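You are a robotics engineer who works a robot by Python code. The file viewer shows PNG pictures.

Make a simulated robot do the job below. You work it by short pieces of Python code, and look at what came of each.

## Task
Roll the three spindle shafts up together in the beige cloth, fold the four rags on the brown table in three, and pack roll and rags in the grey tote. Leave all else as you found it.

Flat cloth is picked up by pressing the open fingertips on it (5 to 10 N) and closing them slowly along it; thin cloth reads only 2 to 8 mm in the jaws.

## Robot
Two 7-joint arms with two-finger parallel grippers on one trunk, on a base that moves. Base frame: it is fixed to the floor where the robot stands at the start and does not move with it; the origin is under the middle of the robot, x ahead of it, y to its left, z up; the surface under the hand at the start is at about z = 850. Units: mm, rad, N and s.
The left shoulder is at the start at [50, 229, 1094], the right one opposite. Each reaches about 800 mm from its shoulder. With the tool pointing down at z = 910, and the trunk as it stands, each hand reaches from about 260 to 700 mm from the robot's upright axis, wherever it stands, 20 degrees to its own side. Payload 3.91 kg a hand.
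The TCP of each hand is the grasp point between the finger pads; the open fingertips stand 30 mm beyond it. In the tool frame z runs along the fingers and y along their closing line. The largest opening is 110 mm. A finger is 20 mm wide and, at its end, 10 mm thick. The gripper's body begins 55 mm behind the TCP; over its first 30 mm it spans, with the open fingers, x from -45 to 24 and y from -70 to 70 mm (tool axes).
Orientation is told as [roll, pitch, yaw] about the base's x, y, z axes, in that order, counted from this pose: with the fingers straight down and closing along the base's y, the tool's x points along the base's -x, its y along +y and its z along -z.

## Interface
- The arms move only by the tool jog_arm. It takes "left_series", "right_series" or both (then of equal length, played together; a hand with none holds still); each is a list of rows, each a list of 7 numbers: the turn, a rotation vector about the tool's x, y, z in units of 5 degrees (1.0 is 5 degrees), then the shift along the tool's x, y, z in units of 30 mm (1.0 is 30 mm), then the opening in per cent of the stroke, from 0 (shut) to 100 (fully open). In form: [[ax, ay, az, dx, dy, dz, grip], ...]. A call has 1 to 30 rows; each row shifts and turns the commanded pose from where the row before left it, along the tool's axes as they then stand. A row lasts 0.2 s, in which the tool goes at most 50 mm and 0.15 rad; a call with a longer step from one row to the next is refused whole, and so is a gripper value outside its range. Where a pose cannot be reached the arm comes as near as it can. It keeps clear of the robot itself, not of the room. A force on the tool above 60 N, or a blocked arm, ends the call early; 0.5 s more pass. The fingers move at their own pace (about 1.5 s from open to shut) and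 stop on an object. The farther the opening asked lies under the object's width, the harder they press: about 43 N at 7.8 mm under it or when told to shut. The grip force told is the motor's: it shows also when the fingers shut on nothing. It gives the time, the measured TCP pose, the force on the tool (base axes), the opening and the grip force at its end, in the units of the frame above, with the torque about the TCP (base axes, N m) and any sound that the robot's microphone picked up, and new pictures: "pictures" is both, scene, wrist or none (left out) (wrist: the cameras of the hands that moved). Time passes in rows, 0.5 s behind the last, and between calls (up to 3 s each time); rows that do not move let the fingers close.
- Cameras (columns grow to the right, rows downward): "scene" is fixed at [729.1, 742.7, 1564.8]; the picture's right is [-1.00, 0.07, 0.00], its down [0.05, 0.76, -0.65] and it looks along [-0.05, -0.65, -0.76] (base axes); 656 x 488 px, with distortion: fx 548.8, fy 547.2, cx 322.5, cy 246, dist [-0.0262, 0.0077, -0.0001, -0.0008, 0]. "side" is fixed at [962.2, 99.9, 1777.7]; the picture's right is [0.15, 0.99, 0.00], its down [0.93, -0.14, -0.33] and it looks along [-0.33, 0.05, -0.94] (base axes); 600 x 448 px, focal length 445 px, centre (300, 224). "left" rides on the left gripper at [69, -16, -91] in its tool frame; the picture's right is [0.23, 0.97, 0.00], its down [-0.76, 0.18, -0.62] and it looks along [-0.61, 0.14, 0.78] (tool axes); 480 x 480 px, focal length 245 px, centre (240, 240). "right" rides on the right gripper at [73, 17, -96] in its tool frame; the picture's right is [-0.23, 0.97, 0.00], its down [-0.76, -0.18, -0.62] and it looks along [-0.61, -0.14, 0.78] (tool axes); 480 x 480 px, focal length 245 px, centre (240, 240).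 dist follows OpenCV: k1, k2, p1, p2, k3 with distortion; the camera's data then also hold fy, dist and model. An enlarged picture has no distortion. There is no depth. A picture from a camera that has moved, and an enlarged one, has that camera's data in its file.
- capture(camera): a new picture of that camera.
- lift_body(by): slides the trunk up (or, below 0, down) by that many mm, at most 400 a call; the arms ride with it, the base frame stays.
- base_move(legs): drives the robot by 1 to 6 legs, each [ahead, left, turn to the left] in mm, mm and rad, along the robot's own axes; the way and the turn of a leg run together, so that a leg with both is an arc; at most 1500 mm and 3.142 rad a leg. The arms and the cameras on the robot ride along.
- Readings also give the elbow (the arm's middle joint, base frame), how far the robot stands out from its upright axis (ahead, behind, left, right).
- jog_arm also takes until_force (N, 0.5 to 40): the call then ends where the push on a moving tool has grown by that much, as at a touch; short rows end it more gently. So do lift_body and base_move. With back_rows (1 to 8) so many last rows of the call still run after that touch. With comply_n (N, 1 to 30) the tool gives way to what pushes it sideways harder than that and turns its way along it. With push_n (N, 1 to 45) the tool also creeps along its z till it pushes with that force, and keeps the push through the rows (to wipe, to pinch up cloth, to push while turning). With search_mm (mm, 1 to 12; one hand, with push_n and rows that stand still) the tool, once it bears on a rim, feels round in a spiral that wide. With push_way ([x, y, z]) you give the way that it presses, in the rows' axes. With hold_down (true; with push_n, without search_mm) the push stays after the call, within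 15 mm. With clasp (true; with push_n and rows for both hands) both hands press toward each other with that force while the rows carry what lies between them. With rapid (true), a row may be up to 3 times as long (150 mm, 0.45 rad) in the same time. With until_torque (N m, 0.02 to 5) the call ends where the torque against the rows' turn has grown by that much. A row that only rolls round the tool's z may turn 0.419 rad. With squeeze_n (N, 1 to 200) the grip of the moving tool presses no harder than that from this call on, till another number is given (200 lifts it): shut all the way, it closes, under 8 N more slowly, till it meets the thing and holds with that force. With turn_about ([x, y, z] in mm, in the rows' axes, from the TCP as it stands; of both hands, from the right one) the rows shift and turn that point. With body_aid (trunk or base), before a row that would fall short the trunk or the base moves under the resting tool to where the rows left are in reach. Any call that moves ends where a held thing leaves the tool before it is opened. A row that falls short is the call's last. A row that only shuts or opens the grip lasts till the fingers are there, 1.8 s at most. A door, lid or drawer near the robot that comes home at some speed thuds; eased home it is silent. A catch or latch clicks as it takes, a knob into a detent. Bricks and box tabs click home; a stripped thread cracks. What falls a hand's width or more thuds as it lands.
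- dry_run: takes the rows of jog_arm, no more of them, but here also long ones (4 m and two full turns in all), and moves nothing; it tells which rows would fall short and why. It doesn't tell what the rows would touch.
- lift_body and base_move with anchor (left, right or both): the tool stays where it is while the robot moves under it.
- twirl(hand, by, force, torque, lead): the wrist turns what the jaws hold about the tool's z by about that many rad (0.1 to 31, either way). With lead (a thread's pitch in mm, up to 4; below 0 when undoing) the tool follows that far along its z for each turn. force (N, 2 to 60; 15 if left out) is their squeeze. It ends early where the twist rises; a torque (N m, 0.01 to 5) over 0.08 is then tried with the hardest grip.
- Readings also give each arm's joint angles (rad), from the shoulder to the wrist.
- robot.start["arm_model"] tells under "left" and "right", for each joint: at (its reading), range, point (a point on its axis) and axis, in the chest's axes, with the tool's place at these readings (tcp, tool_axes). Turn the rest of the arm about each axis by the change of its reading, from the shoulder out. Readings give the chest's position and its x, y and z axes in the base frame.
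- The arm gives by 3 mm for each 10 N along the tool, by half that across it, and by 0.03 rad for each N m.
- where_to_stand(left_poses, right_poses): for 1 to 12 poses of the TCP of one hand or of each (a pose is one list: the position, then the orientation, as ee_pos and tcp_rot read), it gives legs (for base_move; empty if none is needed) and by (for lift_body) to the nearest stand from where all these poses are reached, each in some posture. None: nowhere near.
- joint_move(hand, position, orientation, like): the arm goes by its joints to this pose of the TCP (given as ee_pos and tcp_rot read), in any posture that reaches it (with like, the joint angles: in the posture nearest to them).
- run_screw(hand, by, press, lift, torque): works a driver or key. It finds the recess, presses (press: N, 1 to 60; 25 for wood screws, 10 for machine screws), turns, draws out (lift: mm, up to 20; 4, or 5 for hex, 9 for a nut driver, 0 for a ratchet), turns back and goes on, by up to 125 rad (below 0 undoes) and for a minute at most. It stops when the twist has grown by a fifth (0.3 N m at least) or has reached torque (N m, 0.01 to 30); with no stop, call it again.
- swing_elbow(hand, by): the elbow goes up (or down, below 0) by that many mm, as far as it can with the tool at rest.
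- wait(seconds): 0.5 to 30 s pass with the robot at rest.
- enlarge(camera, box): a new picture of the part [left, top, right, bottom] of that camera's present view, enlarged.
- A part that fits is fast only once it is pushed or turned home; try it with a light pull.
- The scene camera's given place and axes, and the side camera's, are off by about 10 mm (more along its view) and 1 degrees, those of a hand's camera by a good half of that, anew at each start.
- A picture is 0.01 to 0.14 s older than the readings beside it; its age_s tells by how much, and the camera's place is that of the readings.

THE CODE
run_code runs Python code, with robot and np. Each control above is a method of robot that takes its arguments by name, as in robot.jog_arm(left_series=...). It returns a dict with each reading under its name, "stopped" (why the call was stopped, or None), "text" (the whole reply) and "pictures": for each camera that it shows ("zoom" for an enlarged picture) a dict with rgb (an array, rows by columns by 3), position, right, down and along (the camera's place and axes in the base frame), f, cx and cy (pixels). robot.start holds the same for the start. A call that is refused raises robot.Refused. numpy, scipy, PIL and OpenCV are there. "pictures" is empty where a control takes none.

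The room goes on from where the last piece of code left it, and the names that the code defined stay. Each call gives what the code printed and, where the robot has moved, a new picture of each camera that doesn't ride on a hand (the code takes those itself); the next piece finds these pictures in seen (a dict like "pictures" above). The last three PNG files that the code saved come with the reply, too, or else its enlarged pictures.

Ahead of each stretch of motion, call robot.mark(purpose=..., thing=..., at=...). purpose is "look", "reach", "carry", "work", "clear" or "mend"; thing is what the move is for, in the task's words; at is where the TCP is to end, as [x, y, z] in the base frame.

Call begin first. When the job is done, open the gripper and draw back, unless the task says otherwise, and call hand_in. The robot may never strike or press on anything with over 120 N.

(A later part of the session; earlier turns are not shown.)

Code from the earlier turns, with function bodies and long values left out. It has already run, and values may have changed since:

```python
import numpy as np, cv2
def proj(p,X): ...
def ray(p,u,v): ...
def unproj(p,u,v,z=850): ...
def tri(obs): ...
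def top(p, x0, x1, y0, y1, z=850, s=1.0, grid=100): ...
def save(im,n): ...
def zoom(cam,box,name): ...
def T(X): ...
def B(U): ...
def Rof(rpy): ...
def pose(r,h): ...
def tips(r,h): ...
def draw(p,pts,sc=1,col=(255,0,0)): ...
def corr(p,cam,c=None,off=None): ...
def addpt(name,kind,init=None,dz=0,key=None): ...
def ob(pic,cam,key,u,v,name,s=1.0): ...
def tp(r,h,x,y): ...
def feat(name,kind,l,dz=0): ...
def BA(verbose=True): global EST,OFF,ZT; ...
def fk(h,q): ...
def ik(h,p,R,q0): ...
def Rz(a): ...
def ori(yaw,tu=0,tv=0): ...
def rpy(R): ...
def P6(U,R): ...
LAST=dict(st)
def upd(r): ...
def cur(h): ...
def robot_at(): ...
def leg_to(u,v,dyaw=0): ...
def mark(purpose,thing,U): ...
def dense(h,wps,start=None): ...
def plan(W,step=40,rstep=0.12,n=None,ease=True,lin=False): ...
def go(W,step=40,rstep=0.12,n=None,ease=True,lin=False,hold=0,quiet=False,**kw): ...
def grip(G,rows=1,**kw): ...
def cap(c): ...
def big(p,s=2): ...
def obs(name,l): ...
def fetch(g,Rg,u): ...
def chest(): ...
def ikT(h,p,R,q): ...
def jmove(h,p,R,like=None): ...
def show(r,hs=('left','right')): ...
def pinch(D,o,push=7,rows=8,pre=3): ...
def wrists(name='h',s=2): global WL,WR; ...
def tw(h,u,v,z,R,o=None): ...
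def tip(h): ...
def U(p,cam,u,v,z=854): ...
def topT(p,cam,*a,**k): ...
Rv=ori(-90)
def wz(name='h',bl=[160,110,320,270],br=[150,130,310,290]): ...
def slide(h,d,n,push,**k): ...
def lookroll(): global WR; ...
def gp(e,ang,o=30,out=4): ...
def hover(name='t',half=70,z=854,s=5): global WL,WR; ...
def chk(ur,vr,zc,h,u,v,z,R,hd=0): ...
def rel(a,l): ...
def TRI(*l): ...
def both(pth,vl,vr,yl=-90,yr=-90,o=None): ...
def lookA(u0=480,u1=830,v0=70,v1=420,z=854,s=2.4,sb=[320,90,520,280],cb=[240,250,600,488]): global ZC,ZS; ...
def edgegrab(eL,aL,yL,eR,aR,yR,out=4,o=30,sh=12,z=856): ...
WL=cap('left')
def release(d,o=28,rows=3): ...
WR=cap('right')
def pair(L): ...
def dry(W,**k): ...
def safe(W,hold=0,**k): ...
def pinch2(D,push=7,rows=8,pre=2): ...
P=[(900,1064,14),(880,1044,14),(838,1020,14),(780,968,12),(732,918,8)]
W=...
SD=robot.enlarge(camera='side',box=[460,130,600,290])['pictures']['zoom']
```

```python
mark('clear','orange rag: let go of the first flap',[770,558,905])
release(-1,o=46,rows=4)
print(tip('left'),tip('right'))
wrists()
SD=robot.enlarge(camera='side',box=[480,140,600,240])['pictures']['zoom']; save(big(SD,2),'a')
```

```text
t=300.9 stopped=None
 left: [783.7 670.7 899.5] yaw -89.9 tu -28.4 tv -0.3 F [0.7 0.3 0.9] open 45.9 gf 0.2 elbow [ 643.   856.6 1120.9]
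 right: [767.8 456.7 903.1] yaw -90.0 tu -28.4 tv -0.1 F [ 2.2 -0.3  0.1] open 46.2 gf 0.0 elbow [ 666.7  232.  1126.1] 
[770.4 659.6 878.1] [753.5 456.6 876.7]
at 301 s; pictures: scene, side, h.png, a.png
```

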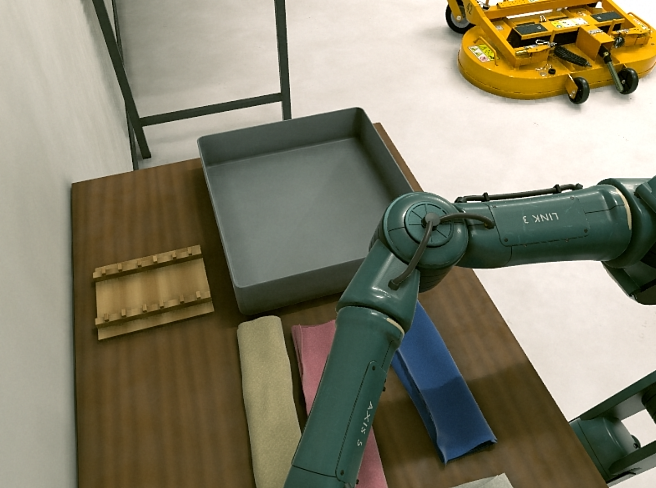

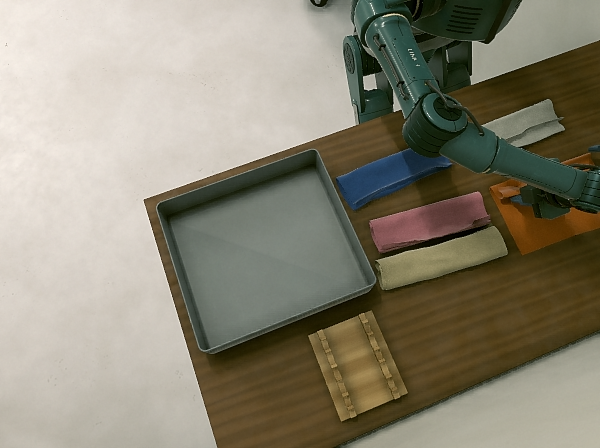

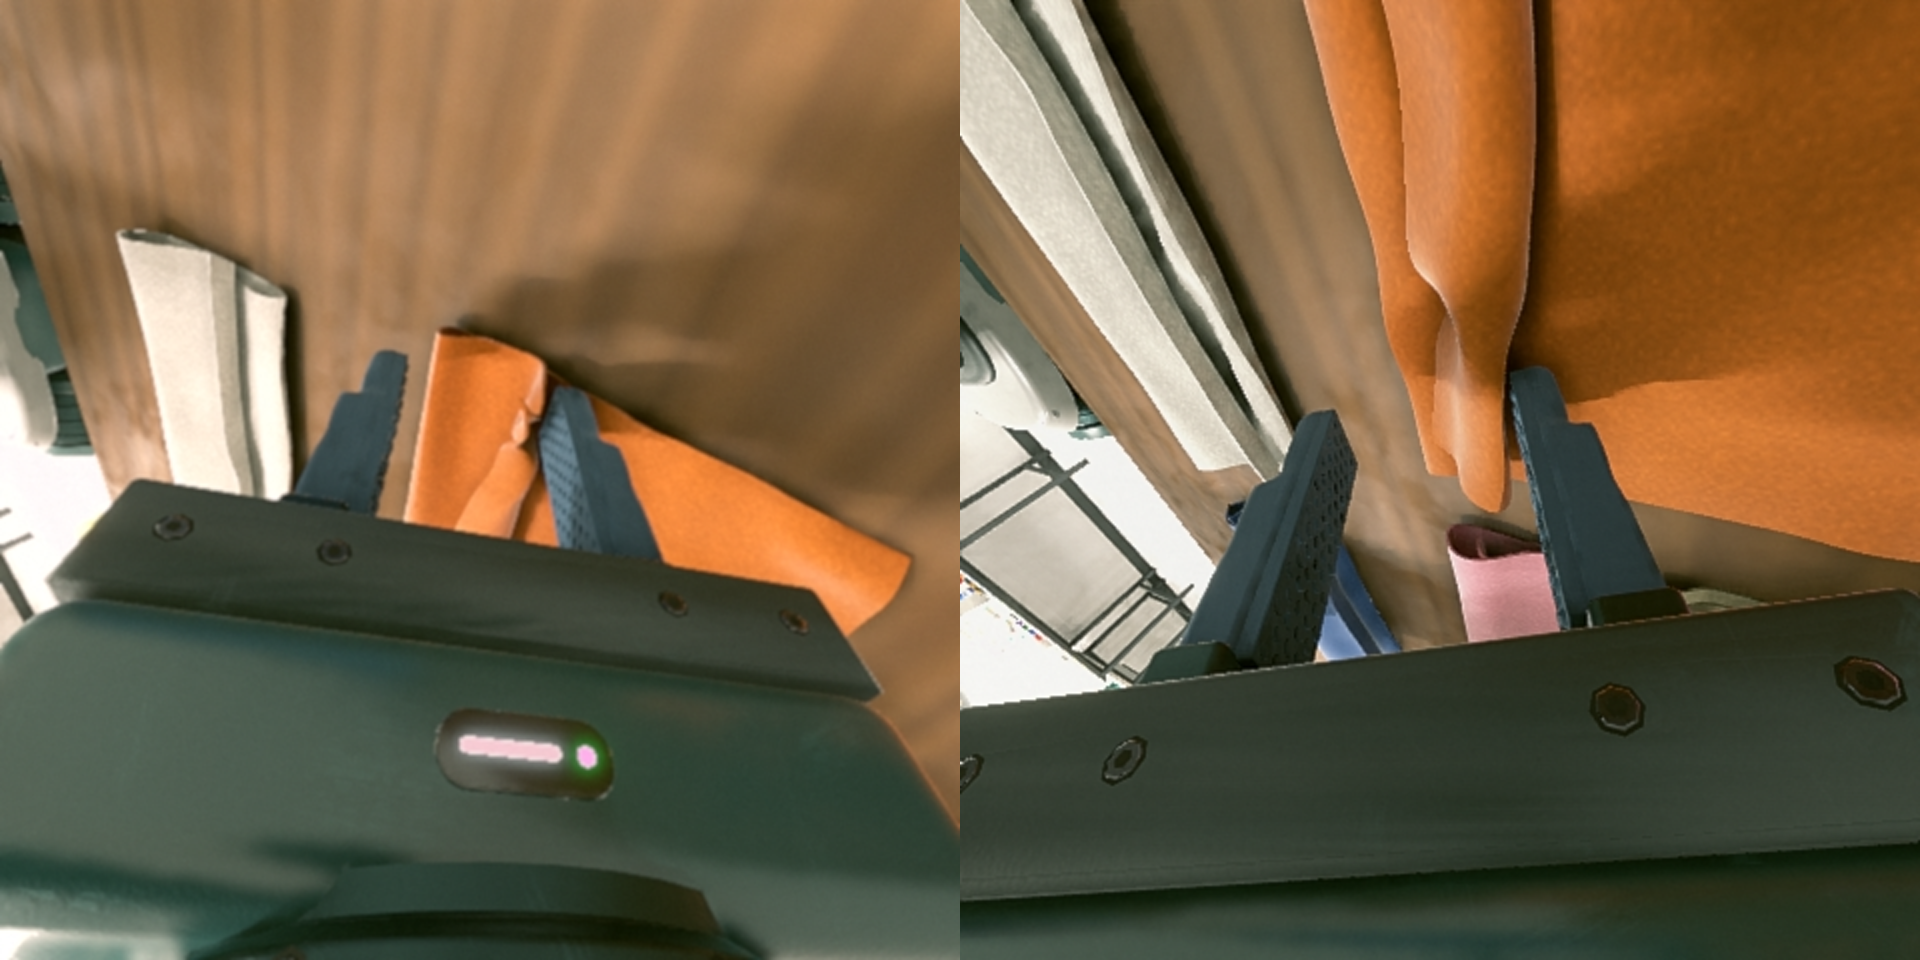

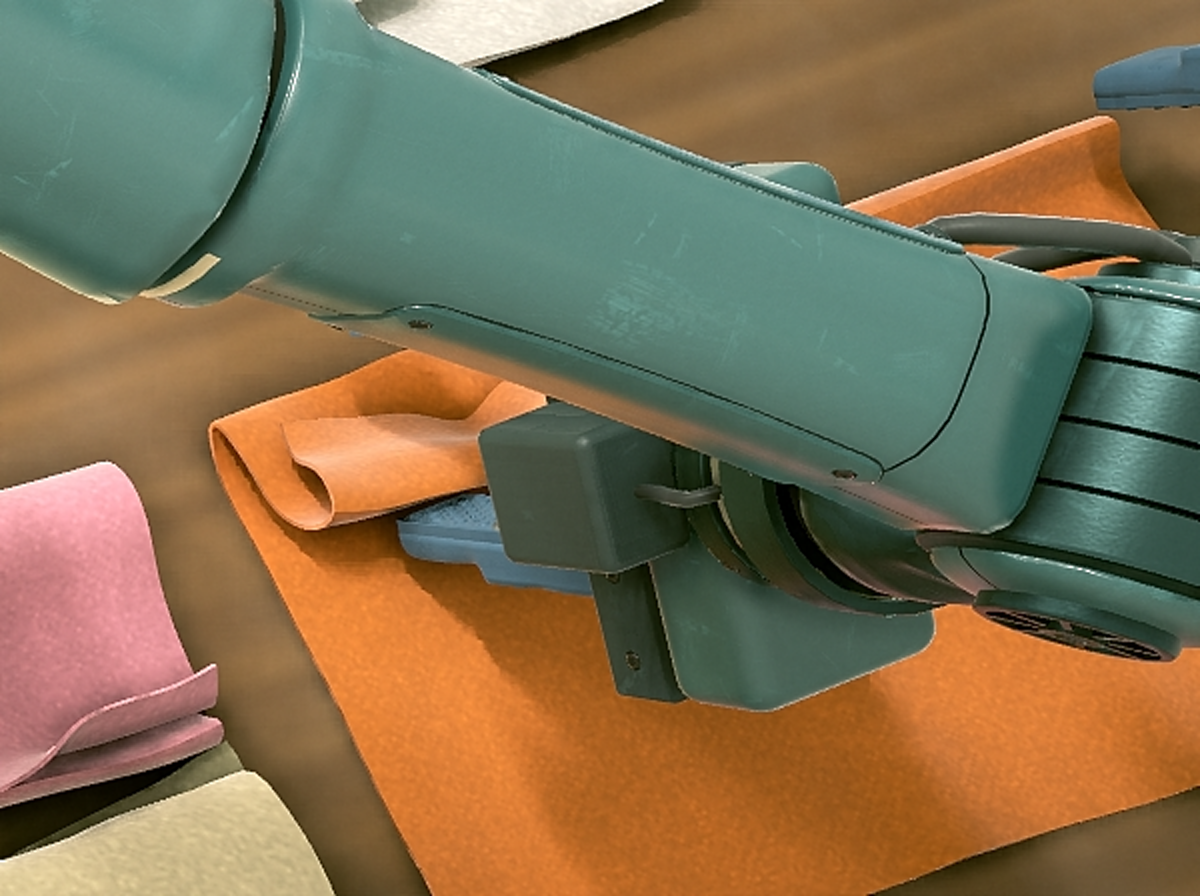

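```python
mark('work','orange rag: stroke the hem out flat',[855,550,892])
W={'left':[tw('left',774,648,872,ori(-90,-13),46),tw('left',780,640,863,Rv,46),tw('left',815,640,862,Rv,46),tw('left',852,640,862,Rv,46),tw('left',872,645,880,Rv,40)],
   'right':[tw('right',760,455,870,ori(-90,-13),46),tw('right',767,452,860.5,Rv,46),tw('right',808,452,859.5,Rv,46),tw('right',850,452,859.5,Rv,46),tw('right',870,457,880,Rv,40)]}
r=safe(W,step=13,rstep=0.1,hold=1)
print(tip('left'),tip('right'))
wrists()
SD=robot.enlarge(camera='side',box=[480,140,600,260])['pictures']['zoom']; save(big(SD,2),'a')
save(np.hstack([topT(SD,'side',660,980,380,700,z=856,s=2,grid=25),topT(WL,'left',660,980,400,720,z=856,s=2,grid=25),topT(WR,'right',660,980,380,700,z=856,s=2,grid=25)]),'t')
```

```text
17 rows: every row is in reach
t=305.1 stopped=None
 left: [871.1 655.4 905.8] yaw -90.1 tu 0.0 tv 0.0 F [ 0.3 -0.2  0. ] open 40.8 gf 0.1 elbow [ 645.2  848.8 1137.9]
 right: [870.3 457.7 910.1] yaw -89.9 tu -0.2 tv -0.2 F [ 1.1 -0.1  0. ] open 40.5 gf 0.0 elbow [ 665.7  244.5 1149. ] 
[872.1 644.4 880.8] [870.2 457.6 880.1]
at 305 s; pictures: scene, side, h.png, a.png, t.png
```

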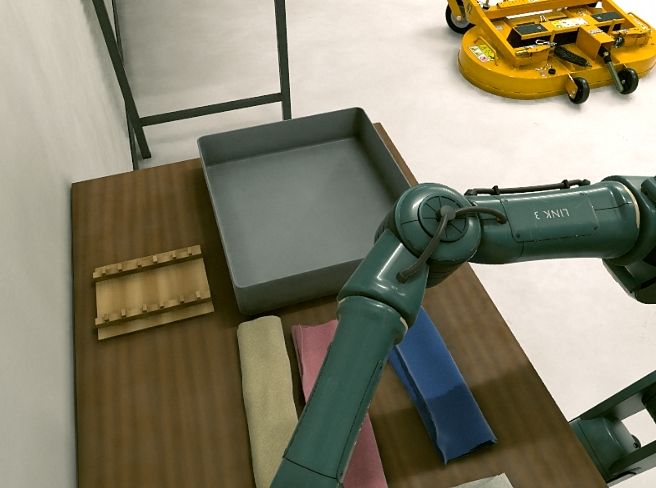

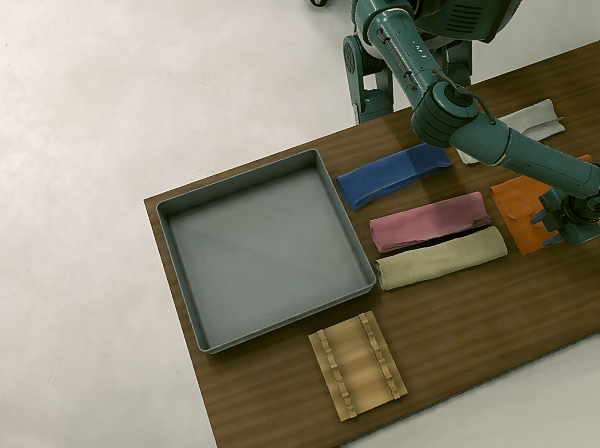

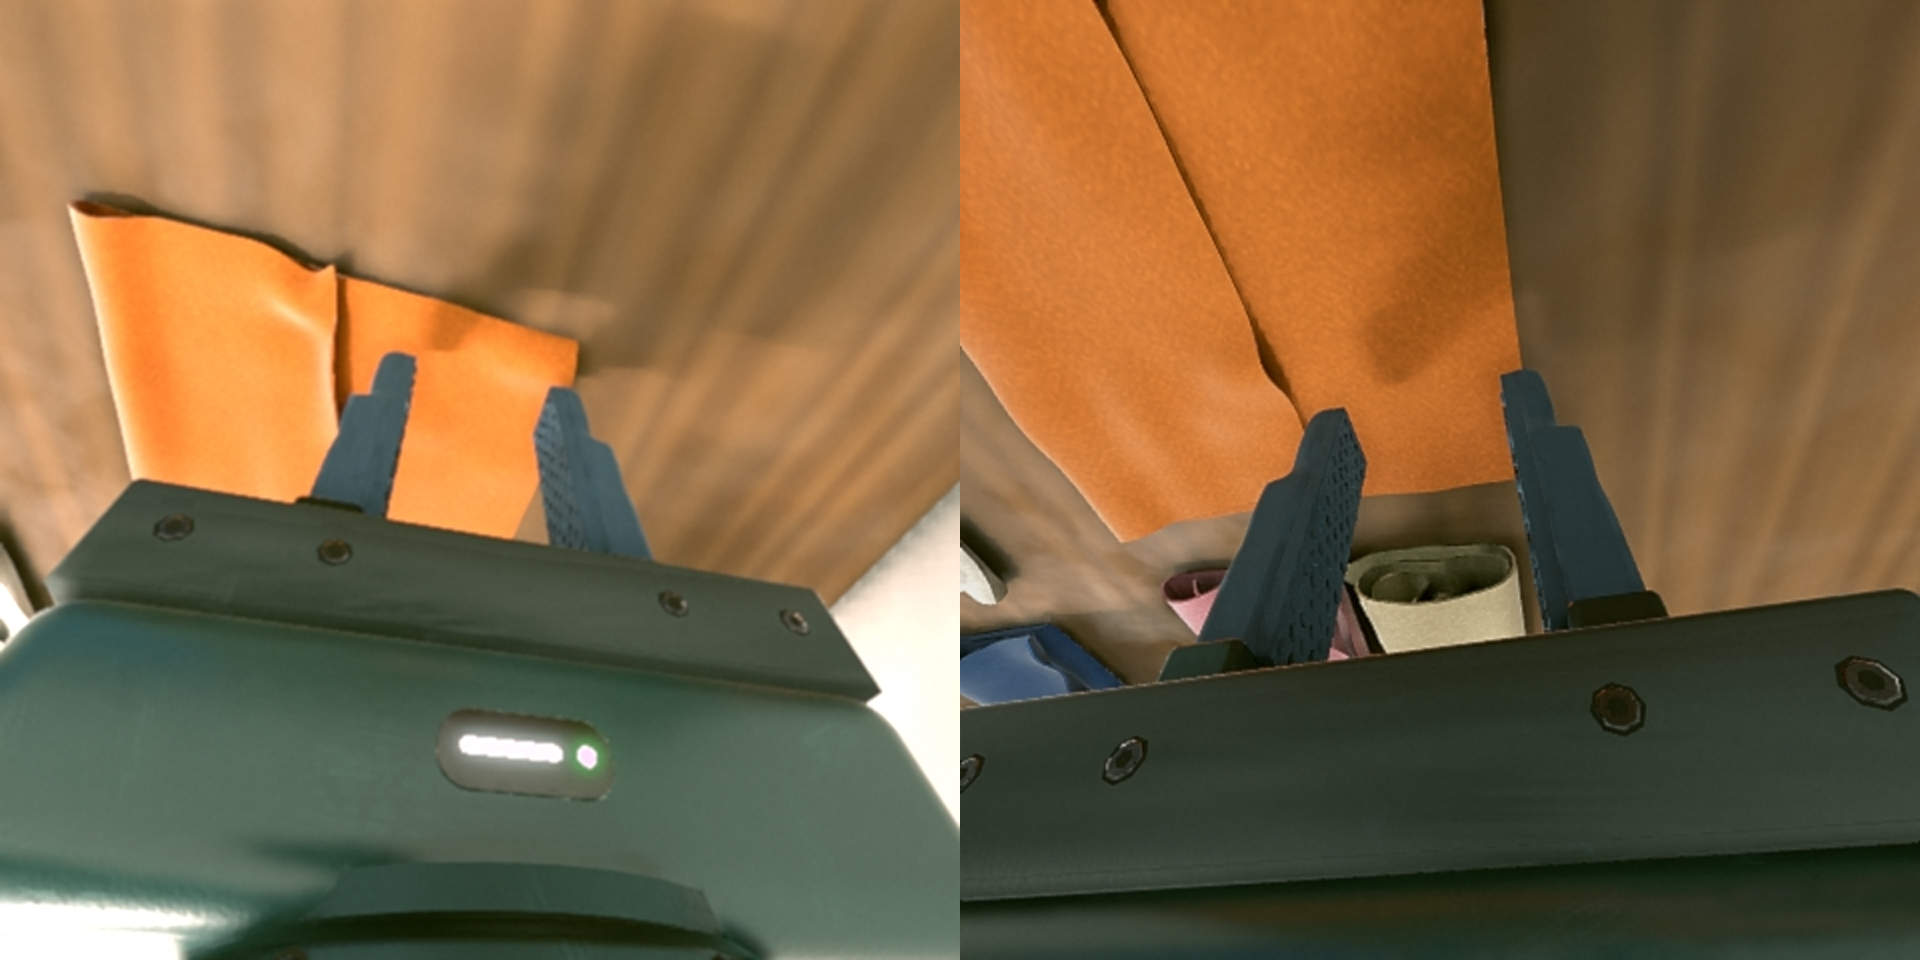

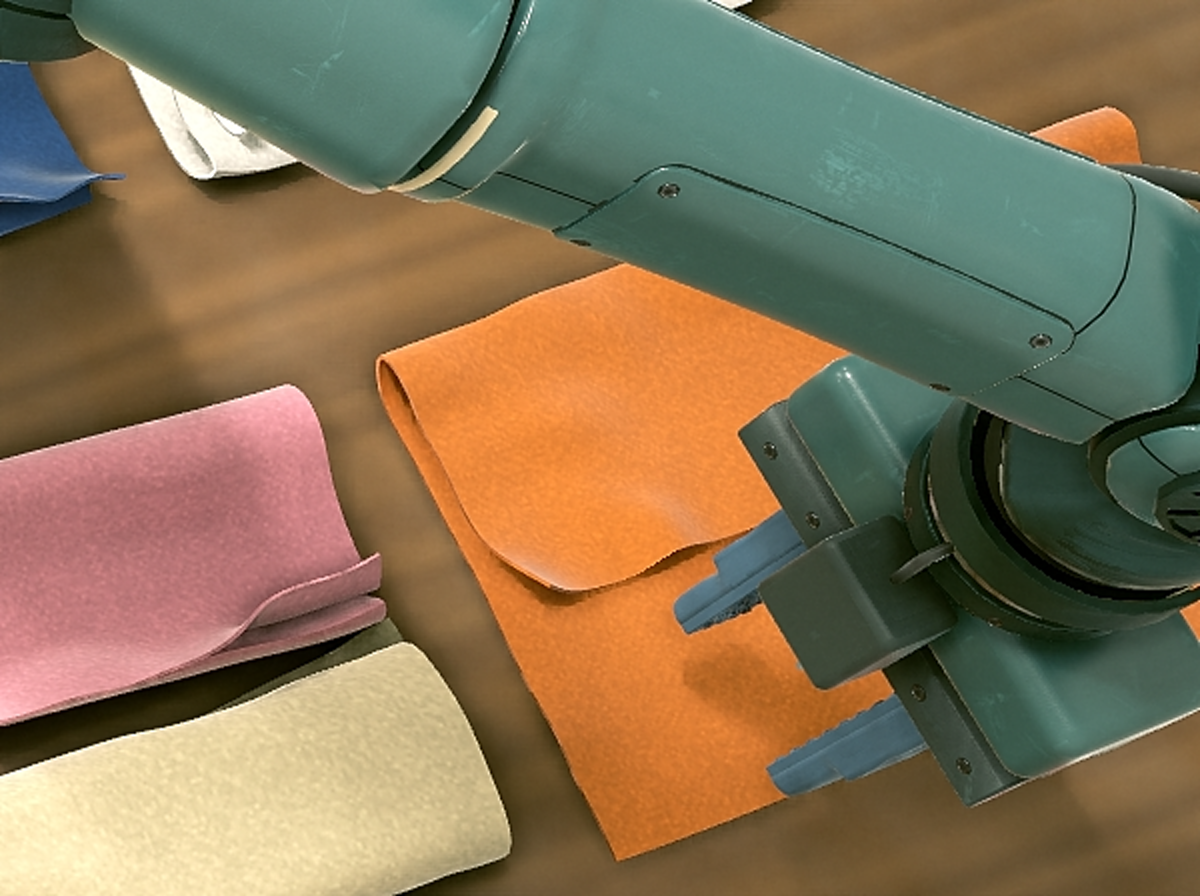

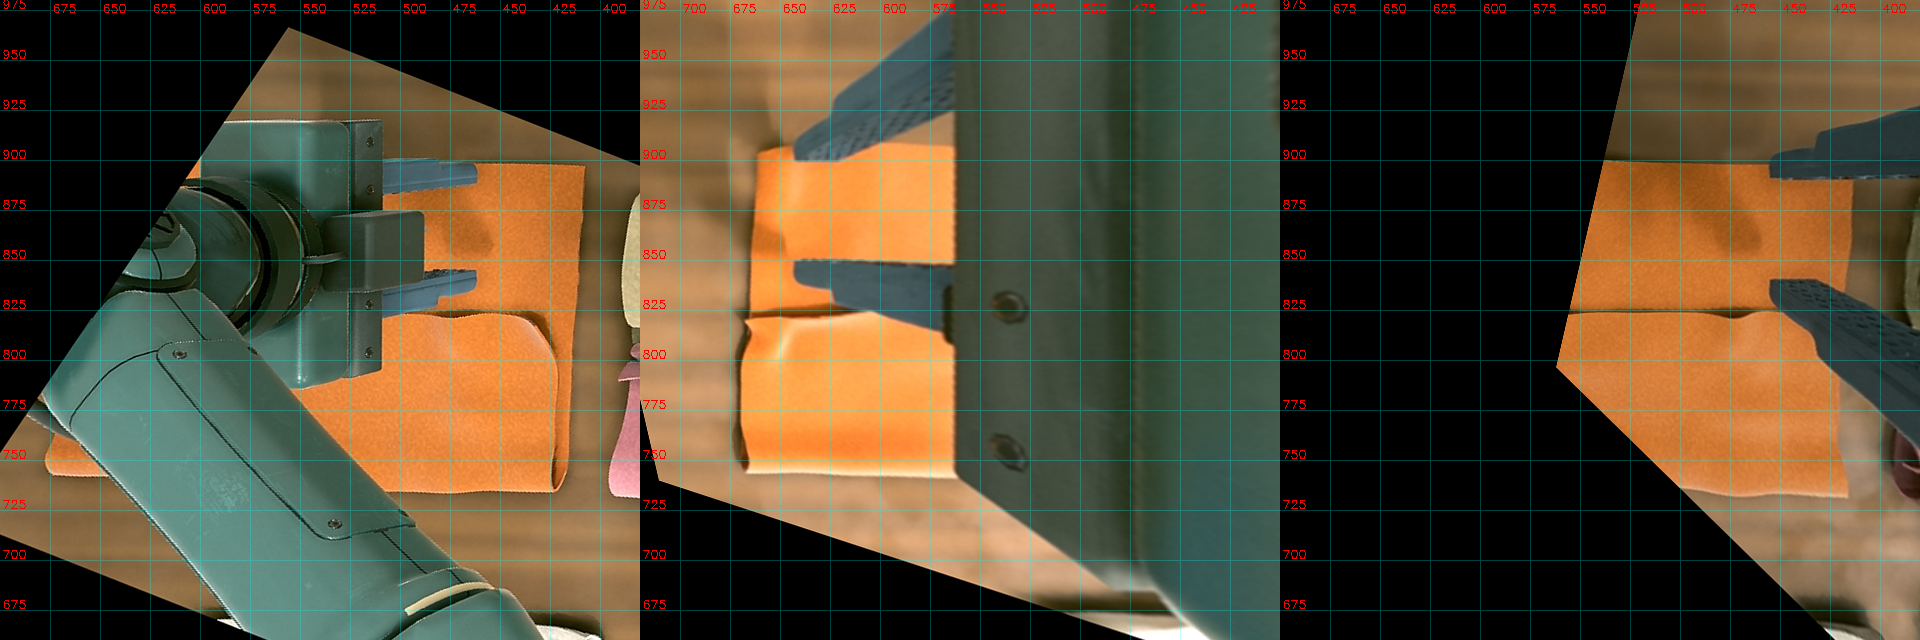

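```python
mark('reach','orange rag: far edge',[890,540,905])
r=upd(robot.base_move(legs=[leg_to(288,442,0)],anchor='both')); show(r); print(robot_at())
W={'left':[tw('left',895,636,876,Rv,31)],'right':[tw('right',887,438,876,Rv,31)]}
r=safe(W,step=16,hold=1)
hover('h',z=854)
```

```text
t=306.9 stopped=None
 left: [871.3 657.  904.9] yaw -89.9 tu 0.1 tv 0.0 F [ 0.4 -0.3  0. ] open 40.8 gf 0.0 elbow [ 616.2  812.5 1134. ]
 right: [870.3 459.1 910.1] yaw -89.8 tu -0.4 tv -0.2 F [ 0.9 -0.  -0.4] open 40.5 gf 0.0 elbow [ 645.7  263.6 1130.1] 
(array([290. , 443.7]), np.float64(0.07802928800893545))
4 rows: every row is in reach
t=308.3 stopped=None
 left: [893.3 647.2 900.8] yaw -89.9 tu -0.1 tv -0.1 F [0.1 0.1 0.2] open 30.0 gf 0.0 elbow [ 628.4  785.  1125.9]
 right: [887.3 437.8 906. ] yaw -89.8 tu 0.2 tv 0.2 F [ 1.   0.2 -0.2] open 32.7 gf 0.1 elbow [ 647.   257.  1123.8] 
left tip [894.3 636.1 875.8]
right tip [887.4 437.9 876. ]
at 308 s; pictures: scene, side, h.png
```

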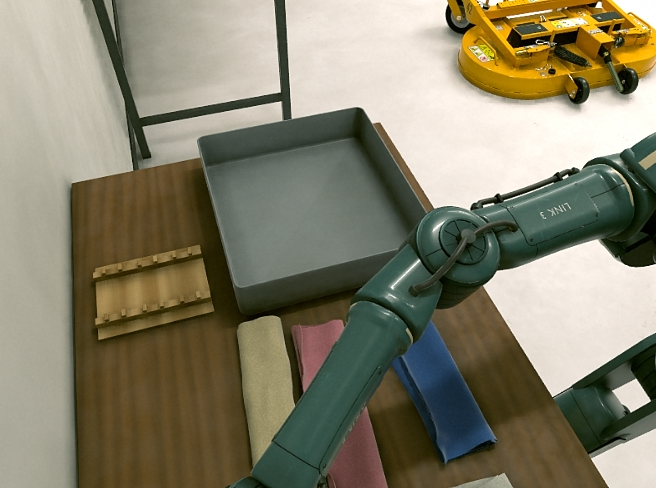

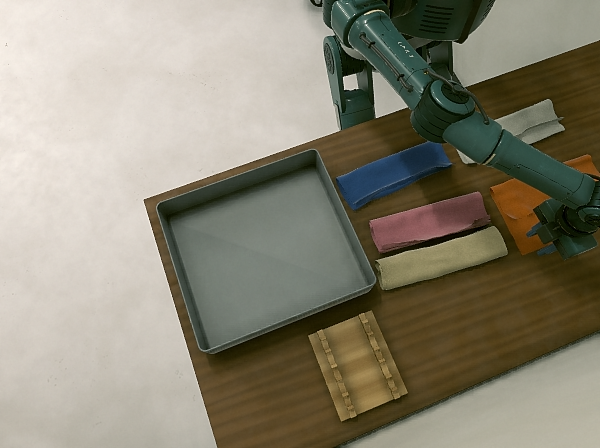

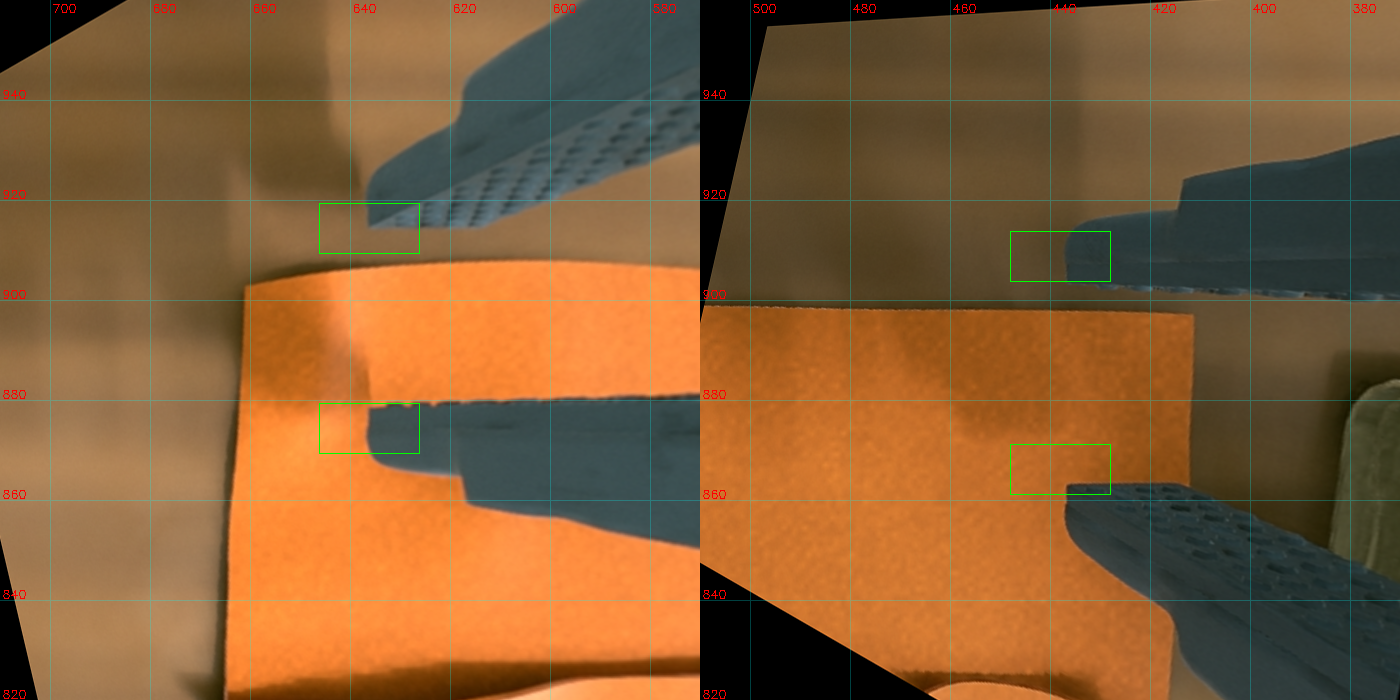

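```python
r=edgegrab((906.5,636),0,-90,(898,437),0,-90,o=31,sh=11)
print(tip('left'),tip('right')); wz(bl=[140,90,340,290],br=[140,110,340,310])
```

```text
t=311.9 stopped=None
 left: [884.4 646.6 880.2] yaw -90.2 tu 0.4 tv -0.2 F [ 2.4 -0.3  6.6] open 2.7 gf 11.3 elbow [ 625.4  795.  1116.2]
 right: [875.1 436.5 883.4] yaw -90.4 tu 0.2 tv 0.1 F [2.5 0.7 7.2] open 2.7 gf 4.2 elbow [ 649.   243.2 1118. ] 
[885.6 635.5 855.2] [875.2 436.6 853.4]
at 312 s; pictures: scene, side, h.png
```

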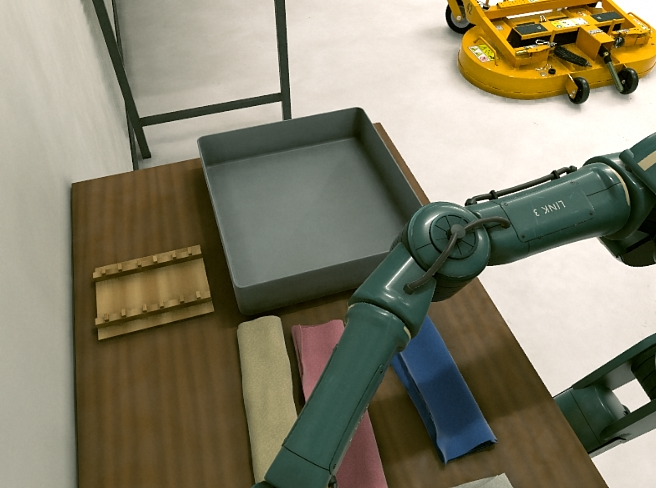

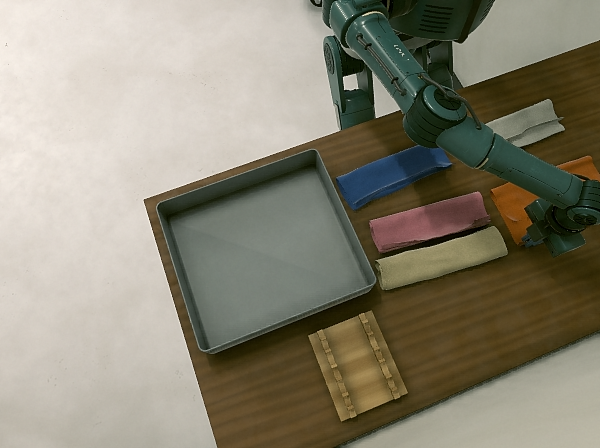

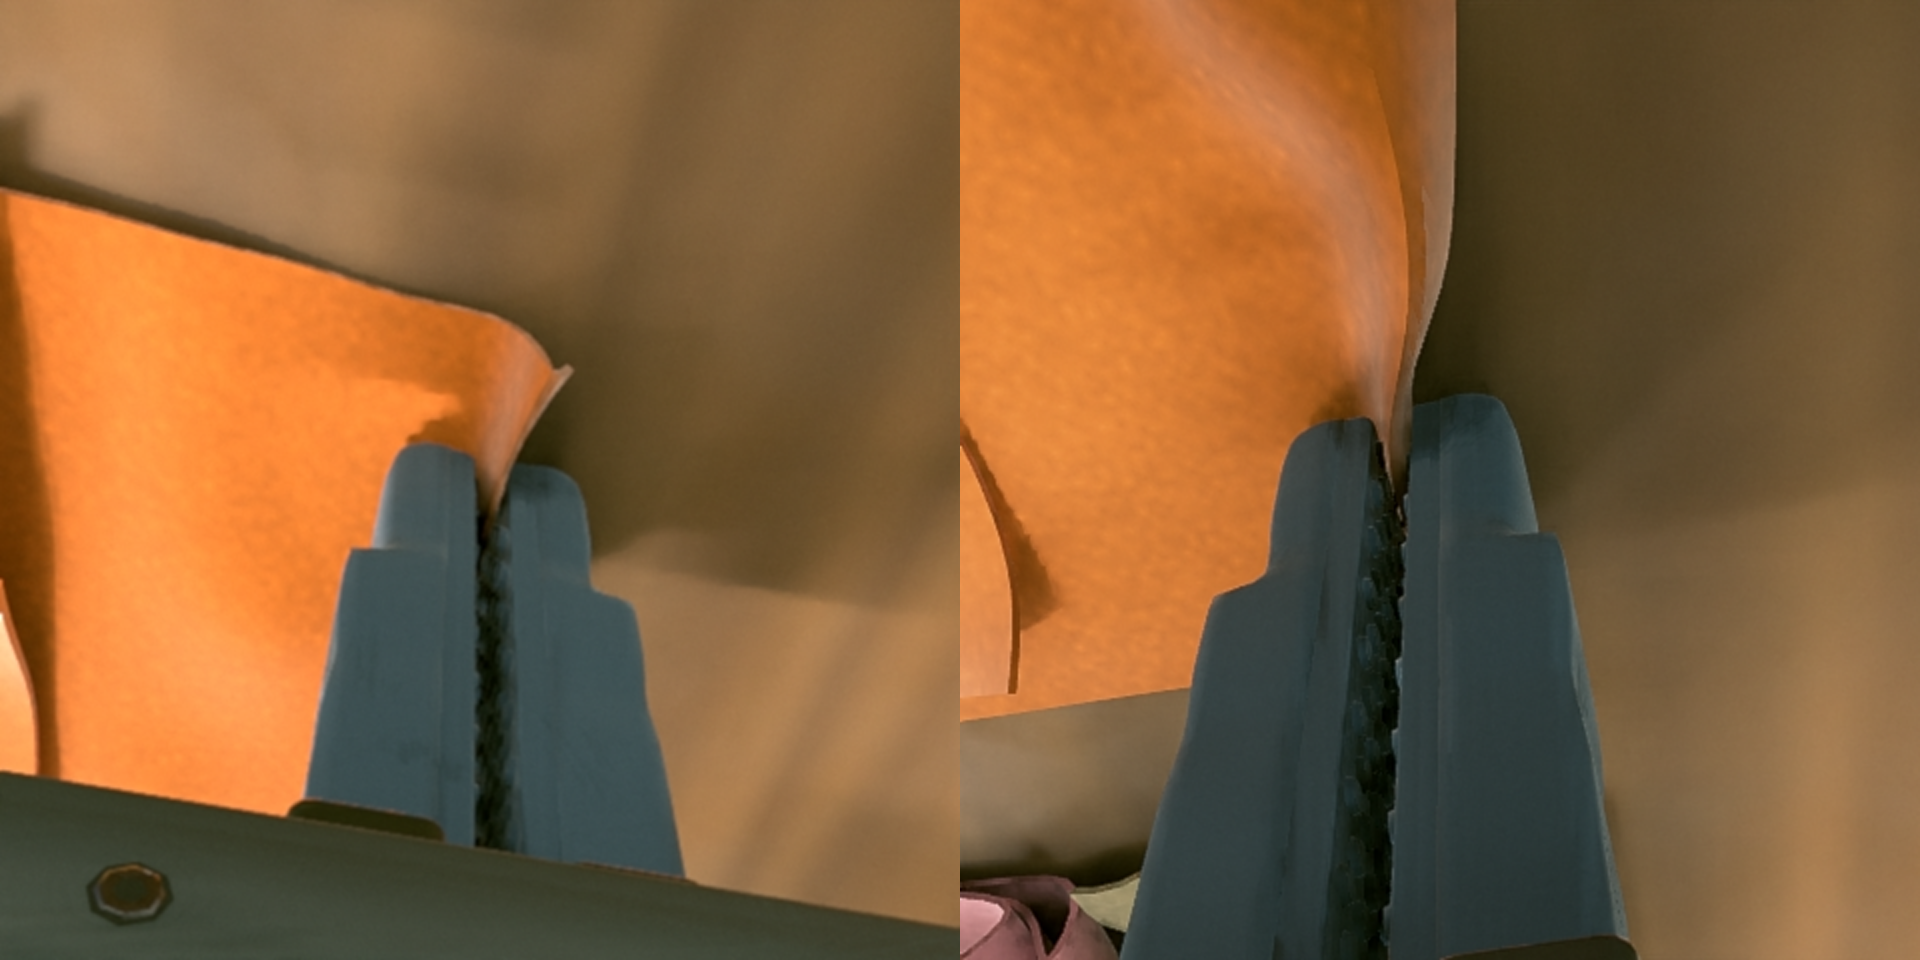

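```python
mark('work','orange rag: fold the second third over',[768,537,897])
tl=(0,5,13,22,29,32)
PL=[(883,877),(866,896),(838,905),(808,898),(788,885),(777,873)]
PR=[(873,872),(859,888),(836,895),(811,890),(795,881),(786,871)]
W={'left':[tw('left',u,636+i*0.6,z,ori(-90,t)) for i,((u,z),t) in enumerate(zip(PL,tl))],'right':[tw('right',u,437+i*0.8,z,ori(-90,t)) for i,((u,z),t) in enumerate(zip(PR,tl))]}
r=safe(W,step=13,rstep=0.09,hold=1)
print(tip('left'),tip('right'))
wrists()
SD=robot.enlarge(camera='side',box=[480,140,600,260])['pictures']['zoom']; save(big(SD,2),'a')
save(np.hstack([topT(SD,'side',660,980,380,700,z=860,s=2,grid=25),topT(WL,'left',660,980,400,720,z=860,s=2,grid=25),topT(WR,'right',660,980,380,700,z=860,s=2,grid=25)]),'t')
```

```text
16 rows: every row is in reach
t=315.6 stopped=None
 left: [758.7 650.5 889.3] yaw -90.0 tu 31.8 tv 0.2 F [ 0.5 -0.5 -0.5] open 2.7 gf 11.6 elbow [ 536.7  913.2 1130.1]
 right: [770.2 440.5 893.3] yaw -89.6 tu 31.7 tv 0.1 F [-0.3  0.8 -0.4] open 2.7 gf 4.8 elbow [ 631.   179.6 1199.9] 
[775.5 639.6 868.8] [785.9 440.6 867.8]
at 316 s; pictures: scene, side, h.png, a.png, t.png
```

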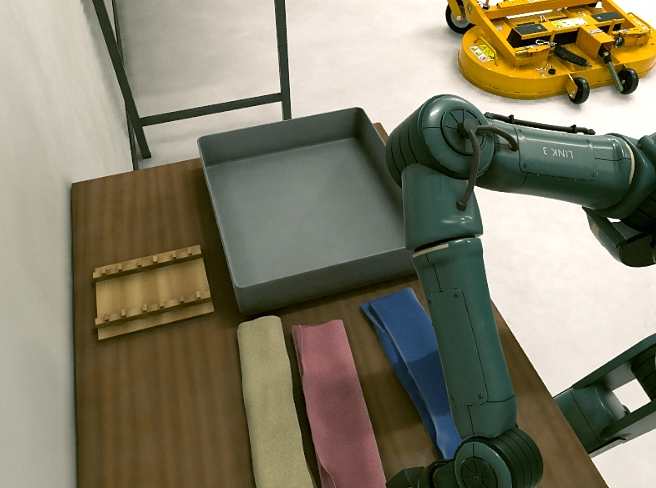

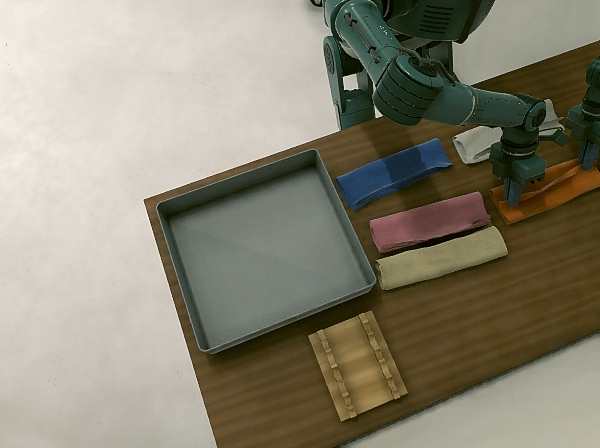

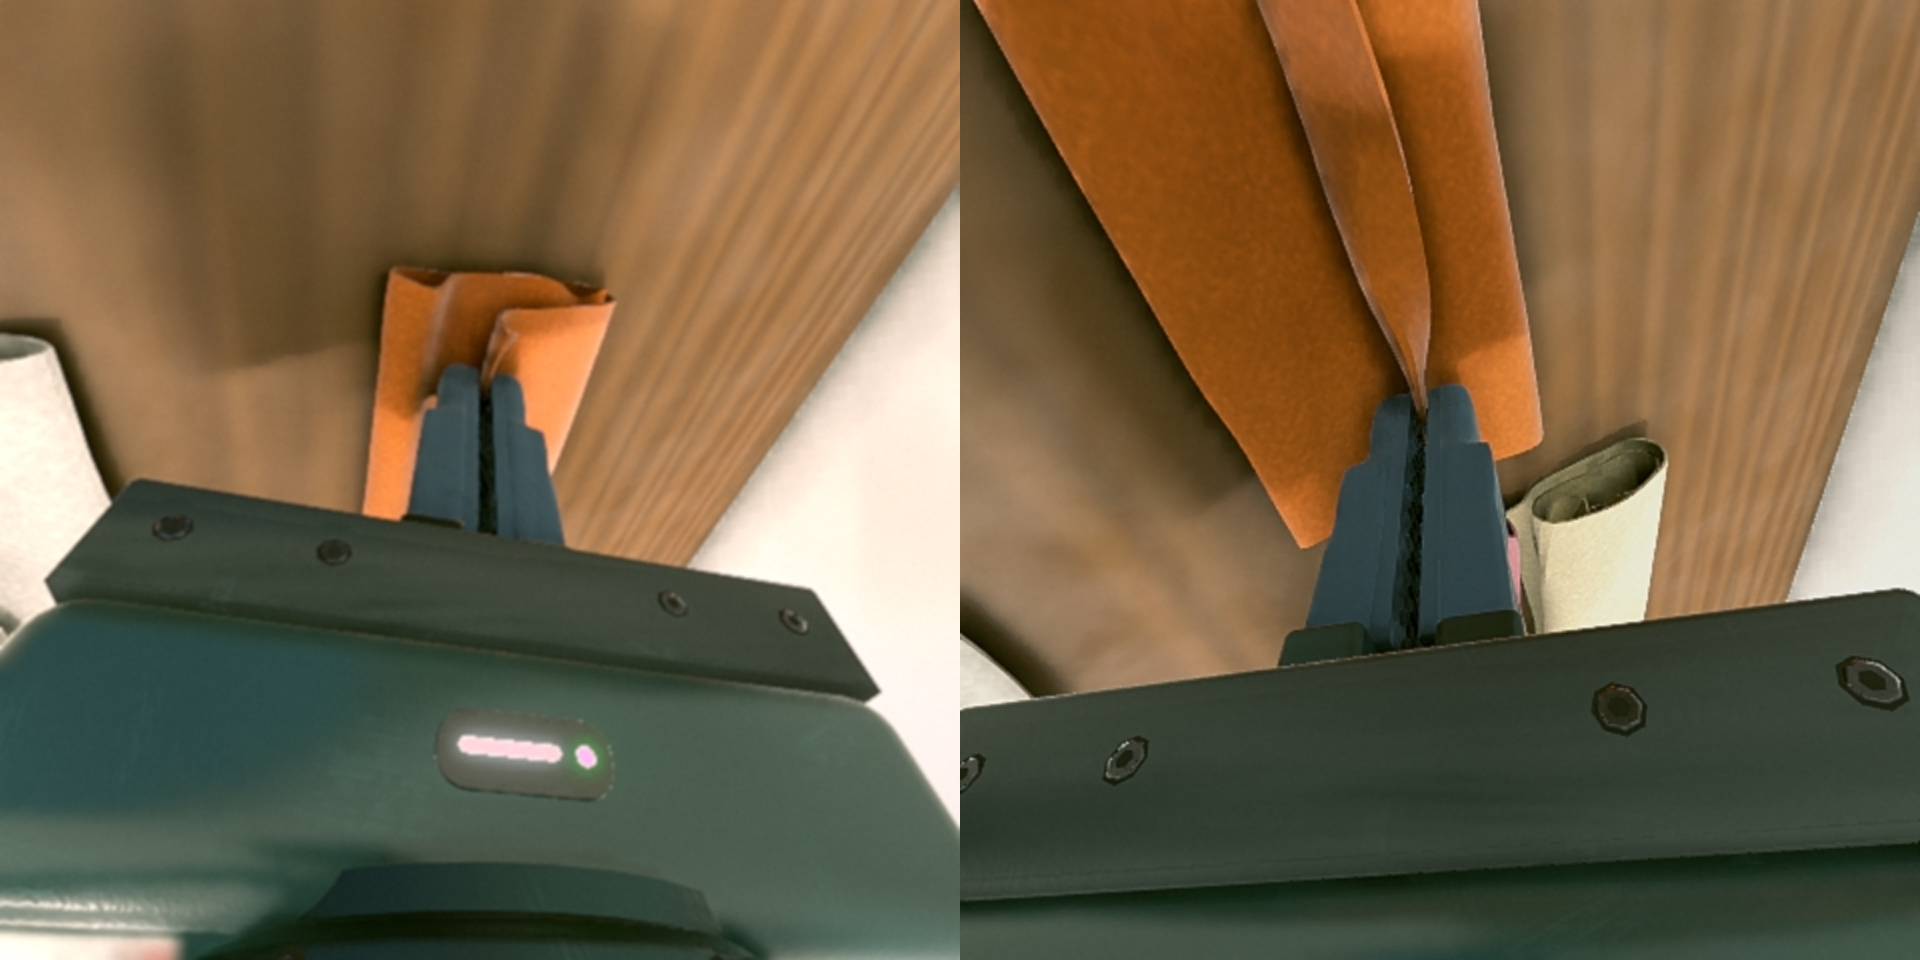

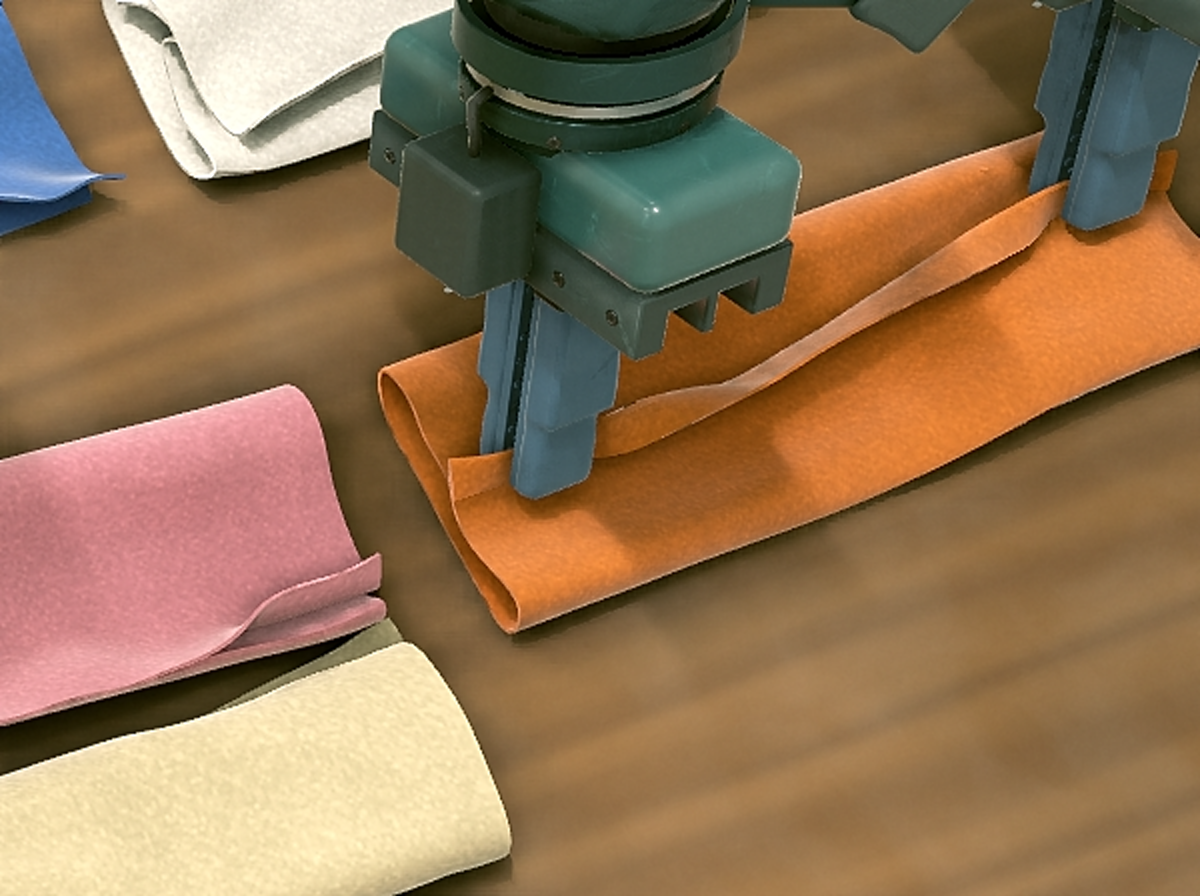

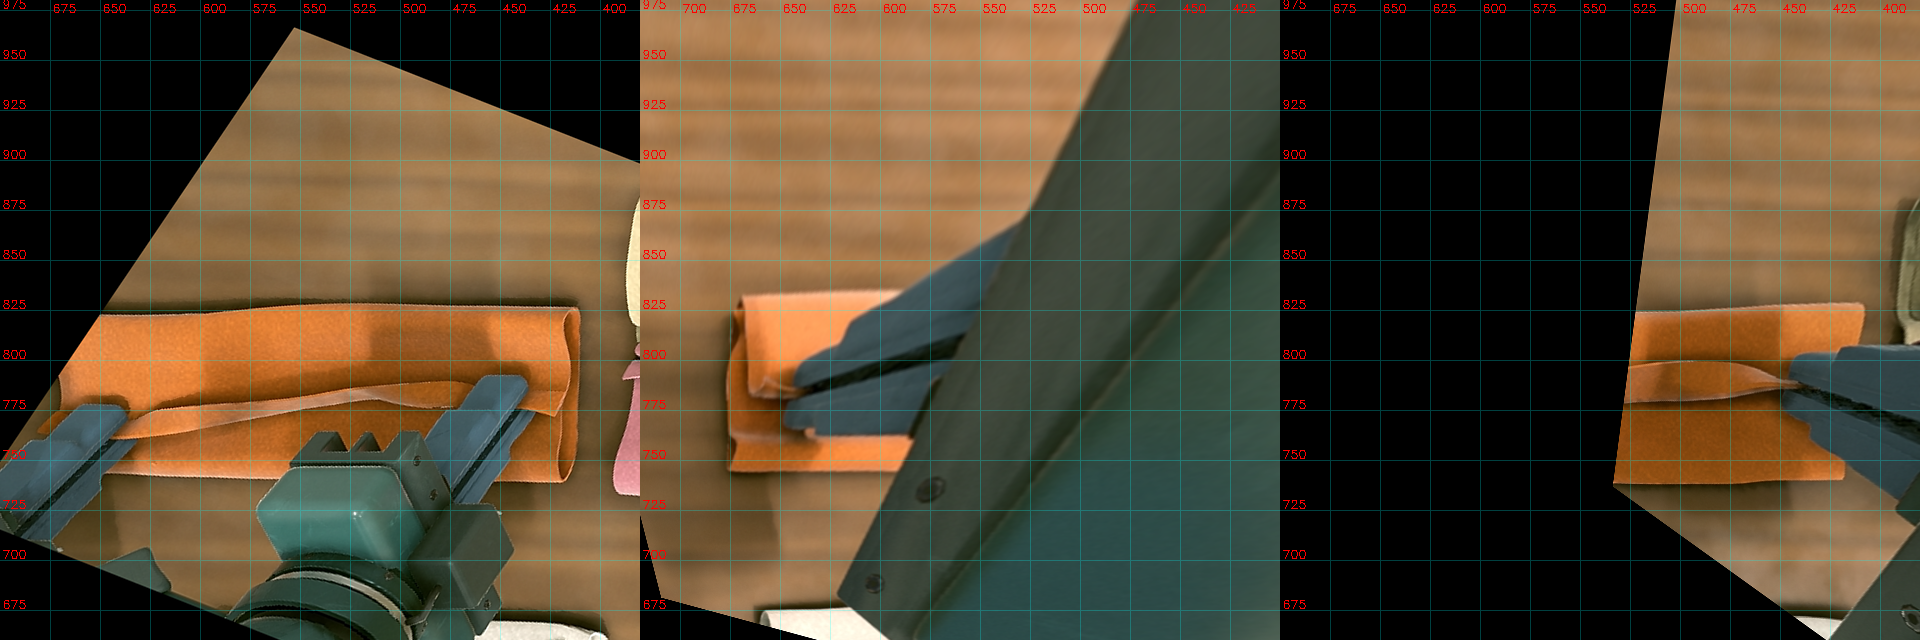

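```python
mark('clear','orange rag: let go and stroke the hem flat',[725,540,915])
release(1,o=40,rows=4)
W={'left':[tw('left',790,640,872,ori(-90,15),40),tw('left',786,640,864,Rv,40),tw('left',750,640,863,Rv,40),tw('left',724,640,863,Rv,40),tw('left',716,642,890,Rv,36)],
   'right':[tw('right',797,444,870,ori(-90,15),40),tw('right',793,446,862,Rv,40),tw('right',755,446,861,Rv,40),tw('right',724,446,861,Rv,40),tw('right',716,446,890,Rv,36)]}
r=safe(W,step=13,rstep=0.1,hold=0)
print(tip('left'),tip('right'))
wrists()
SD=robot.enlarge(camera='side',box=[480,140,600,260])['pictures']['zoom']; save(big(SD,2),'a')
save(np.hstack([topT(SD,'side',660,980,380,700,z=858,s=2,grid=25),topT(WL,'left',660,980,400,720,z=858,s=2,grid=25),topT(WR,'right',660,980,380,700,z=858,s=2,grid=25)]),'t')
for h in ('left','right'):
    print(h,np.round(LAST[h+'_joint angles'],2),[np.round(j['range'],2).tolist() for j in robot.start['arm_model'][h]['joints']] if 'joints' in robot.start['arm_model'][h] else robot.start['arm_model'][h].keys())
```

```text
t=316.8 stopped=None
 left: [771.5 650.3 897.9] yaw -90.1 tu 31.8 tv 0.1 F [ 0.2 -0.3 -0.4] open 39.7 gf 0.0 elbow [ 539.1  909.5 1134. ]
 right: [783.6 440.8 901.4] yaw -89.6 tu 31.7 tv 0.1 F [-0.2  0.6 -0.6] open 39.7 gf 0.0 elbow [ 631.   178.5 1202. ] 
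17 rows: every row is in reach
t=320.8 stopped=None
 left: [714.8 653.  914.6] yaw -89.9 tu -0.0 tv 0.2 F [ 0.5 -0.2  0. ] open 35.4 gf 0.0 elbow [ 548.8  898.  1154. ]
 right: [714.9 446.5 920.4] yaw -90.4 tu -0.1 tv -0.1 F [ 0.8  0.4 -0.5] open 36.7 gf 0.0 elbow [ 633.7  168.9 1188. ] 
[715.8 642.1 889.6] [714.8 446.4 890.4]
left [ 1.9  0.9 -1.9  1.9  1.7 -1.4 -0.5] dict_keys(['at', 'range', 'point', 'axis', 'slides', 'tcp', 'tool_axes'])
right [ 1.9  0.2 -1.9  1.7 -1.3  1.3 -0.2] dict_keys(['at', 'range', 'point', 'axis', 'slides', 'tcp', 'tool_axes'])
at 321 s; pictures: scene, side, h.png, a.png, t.png
```

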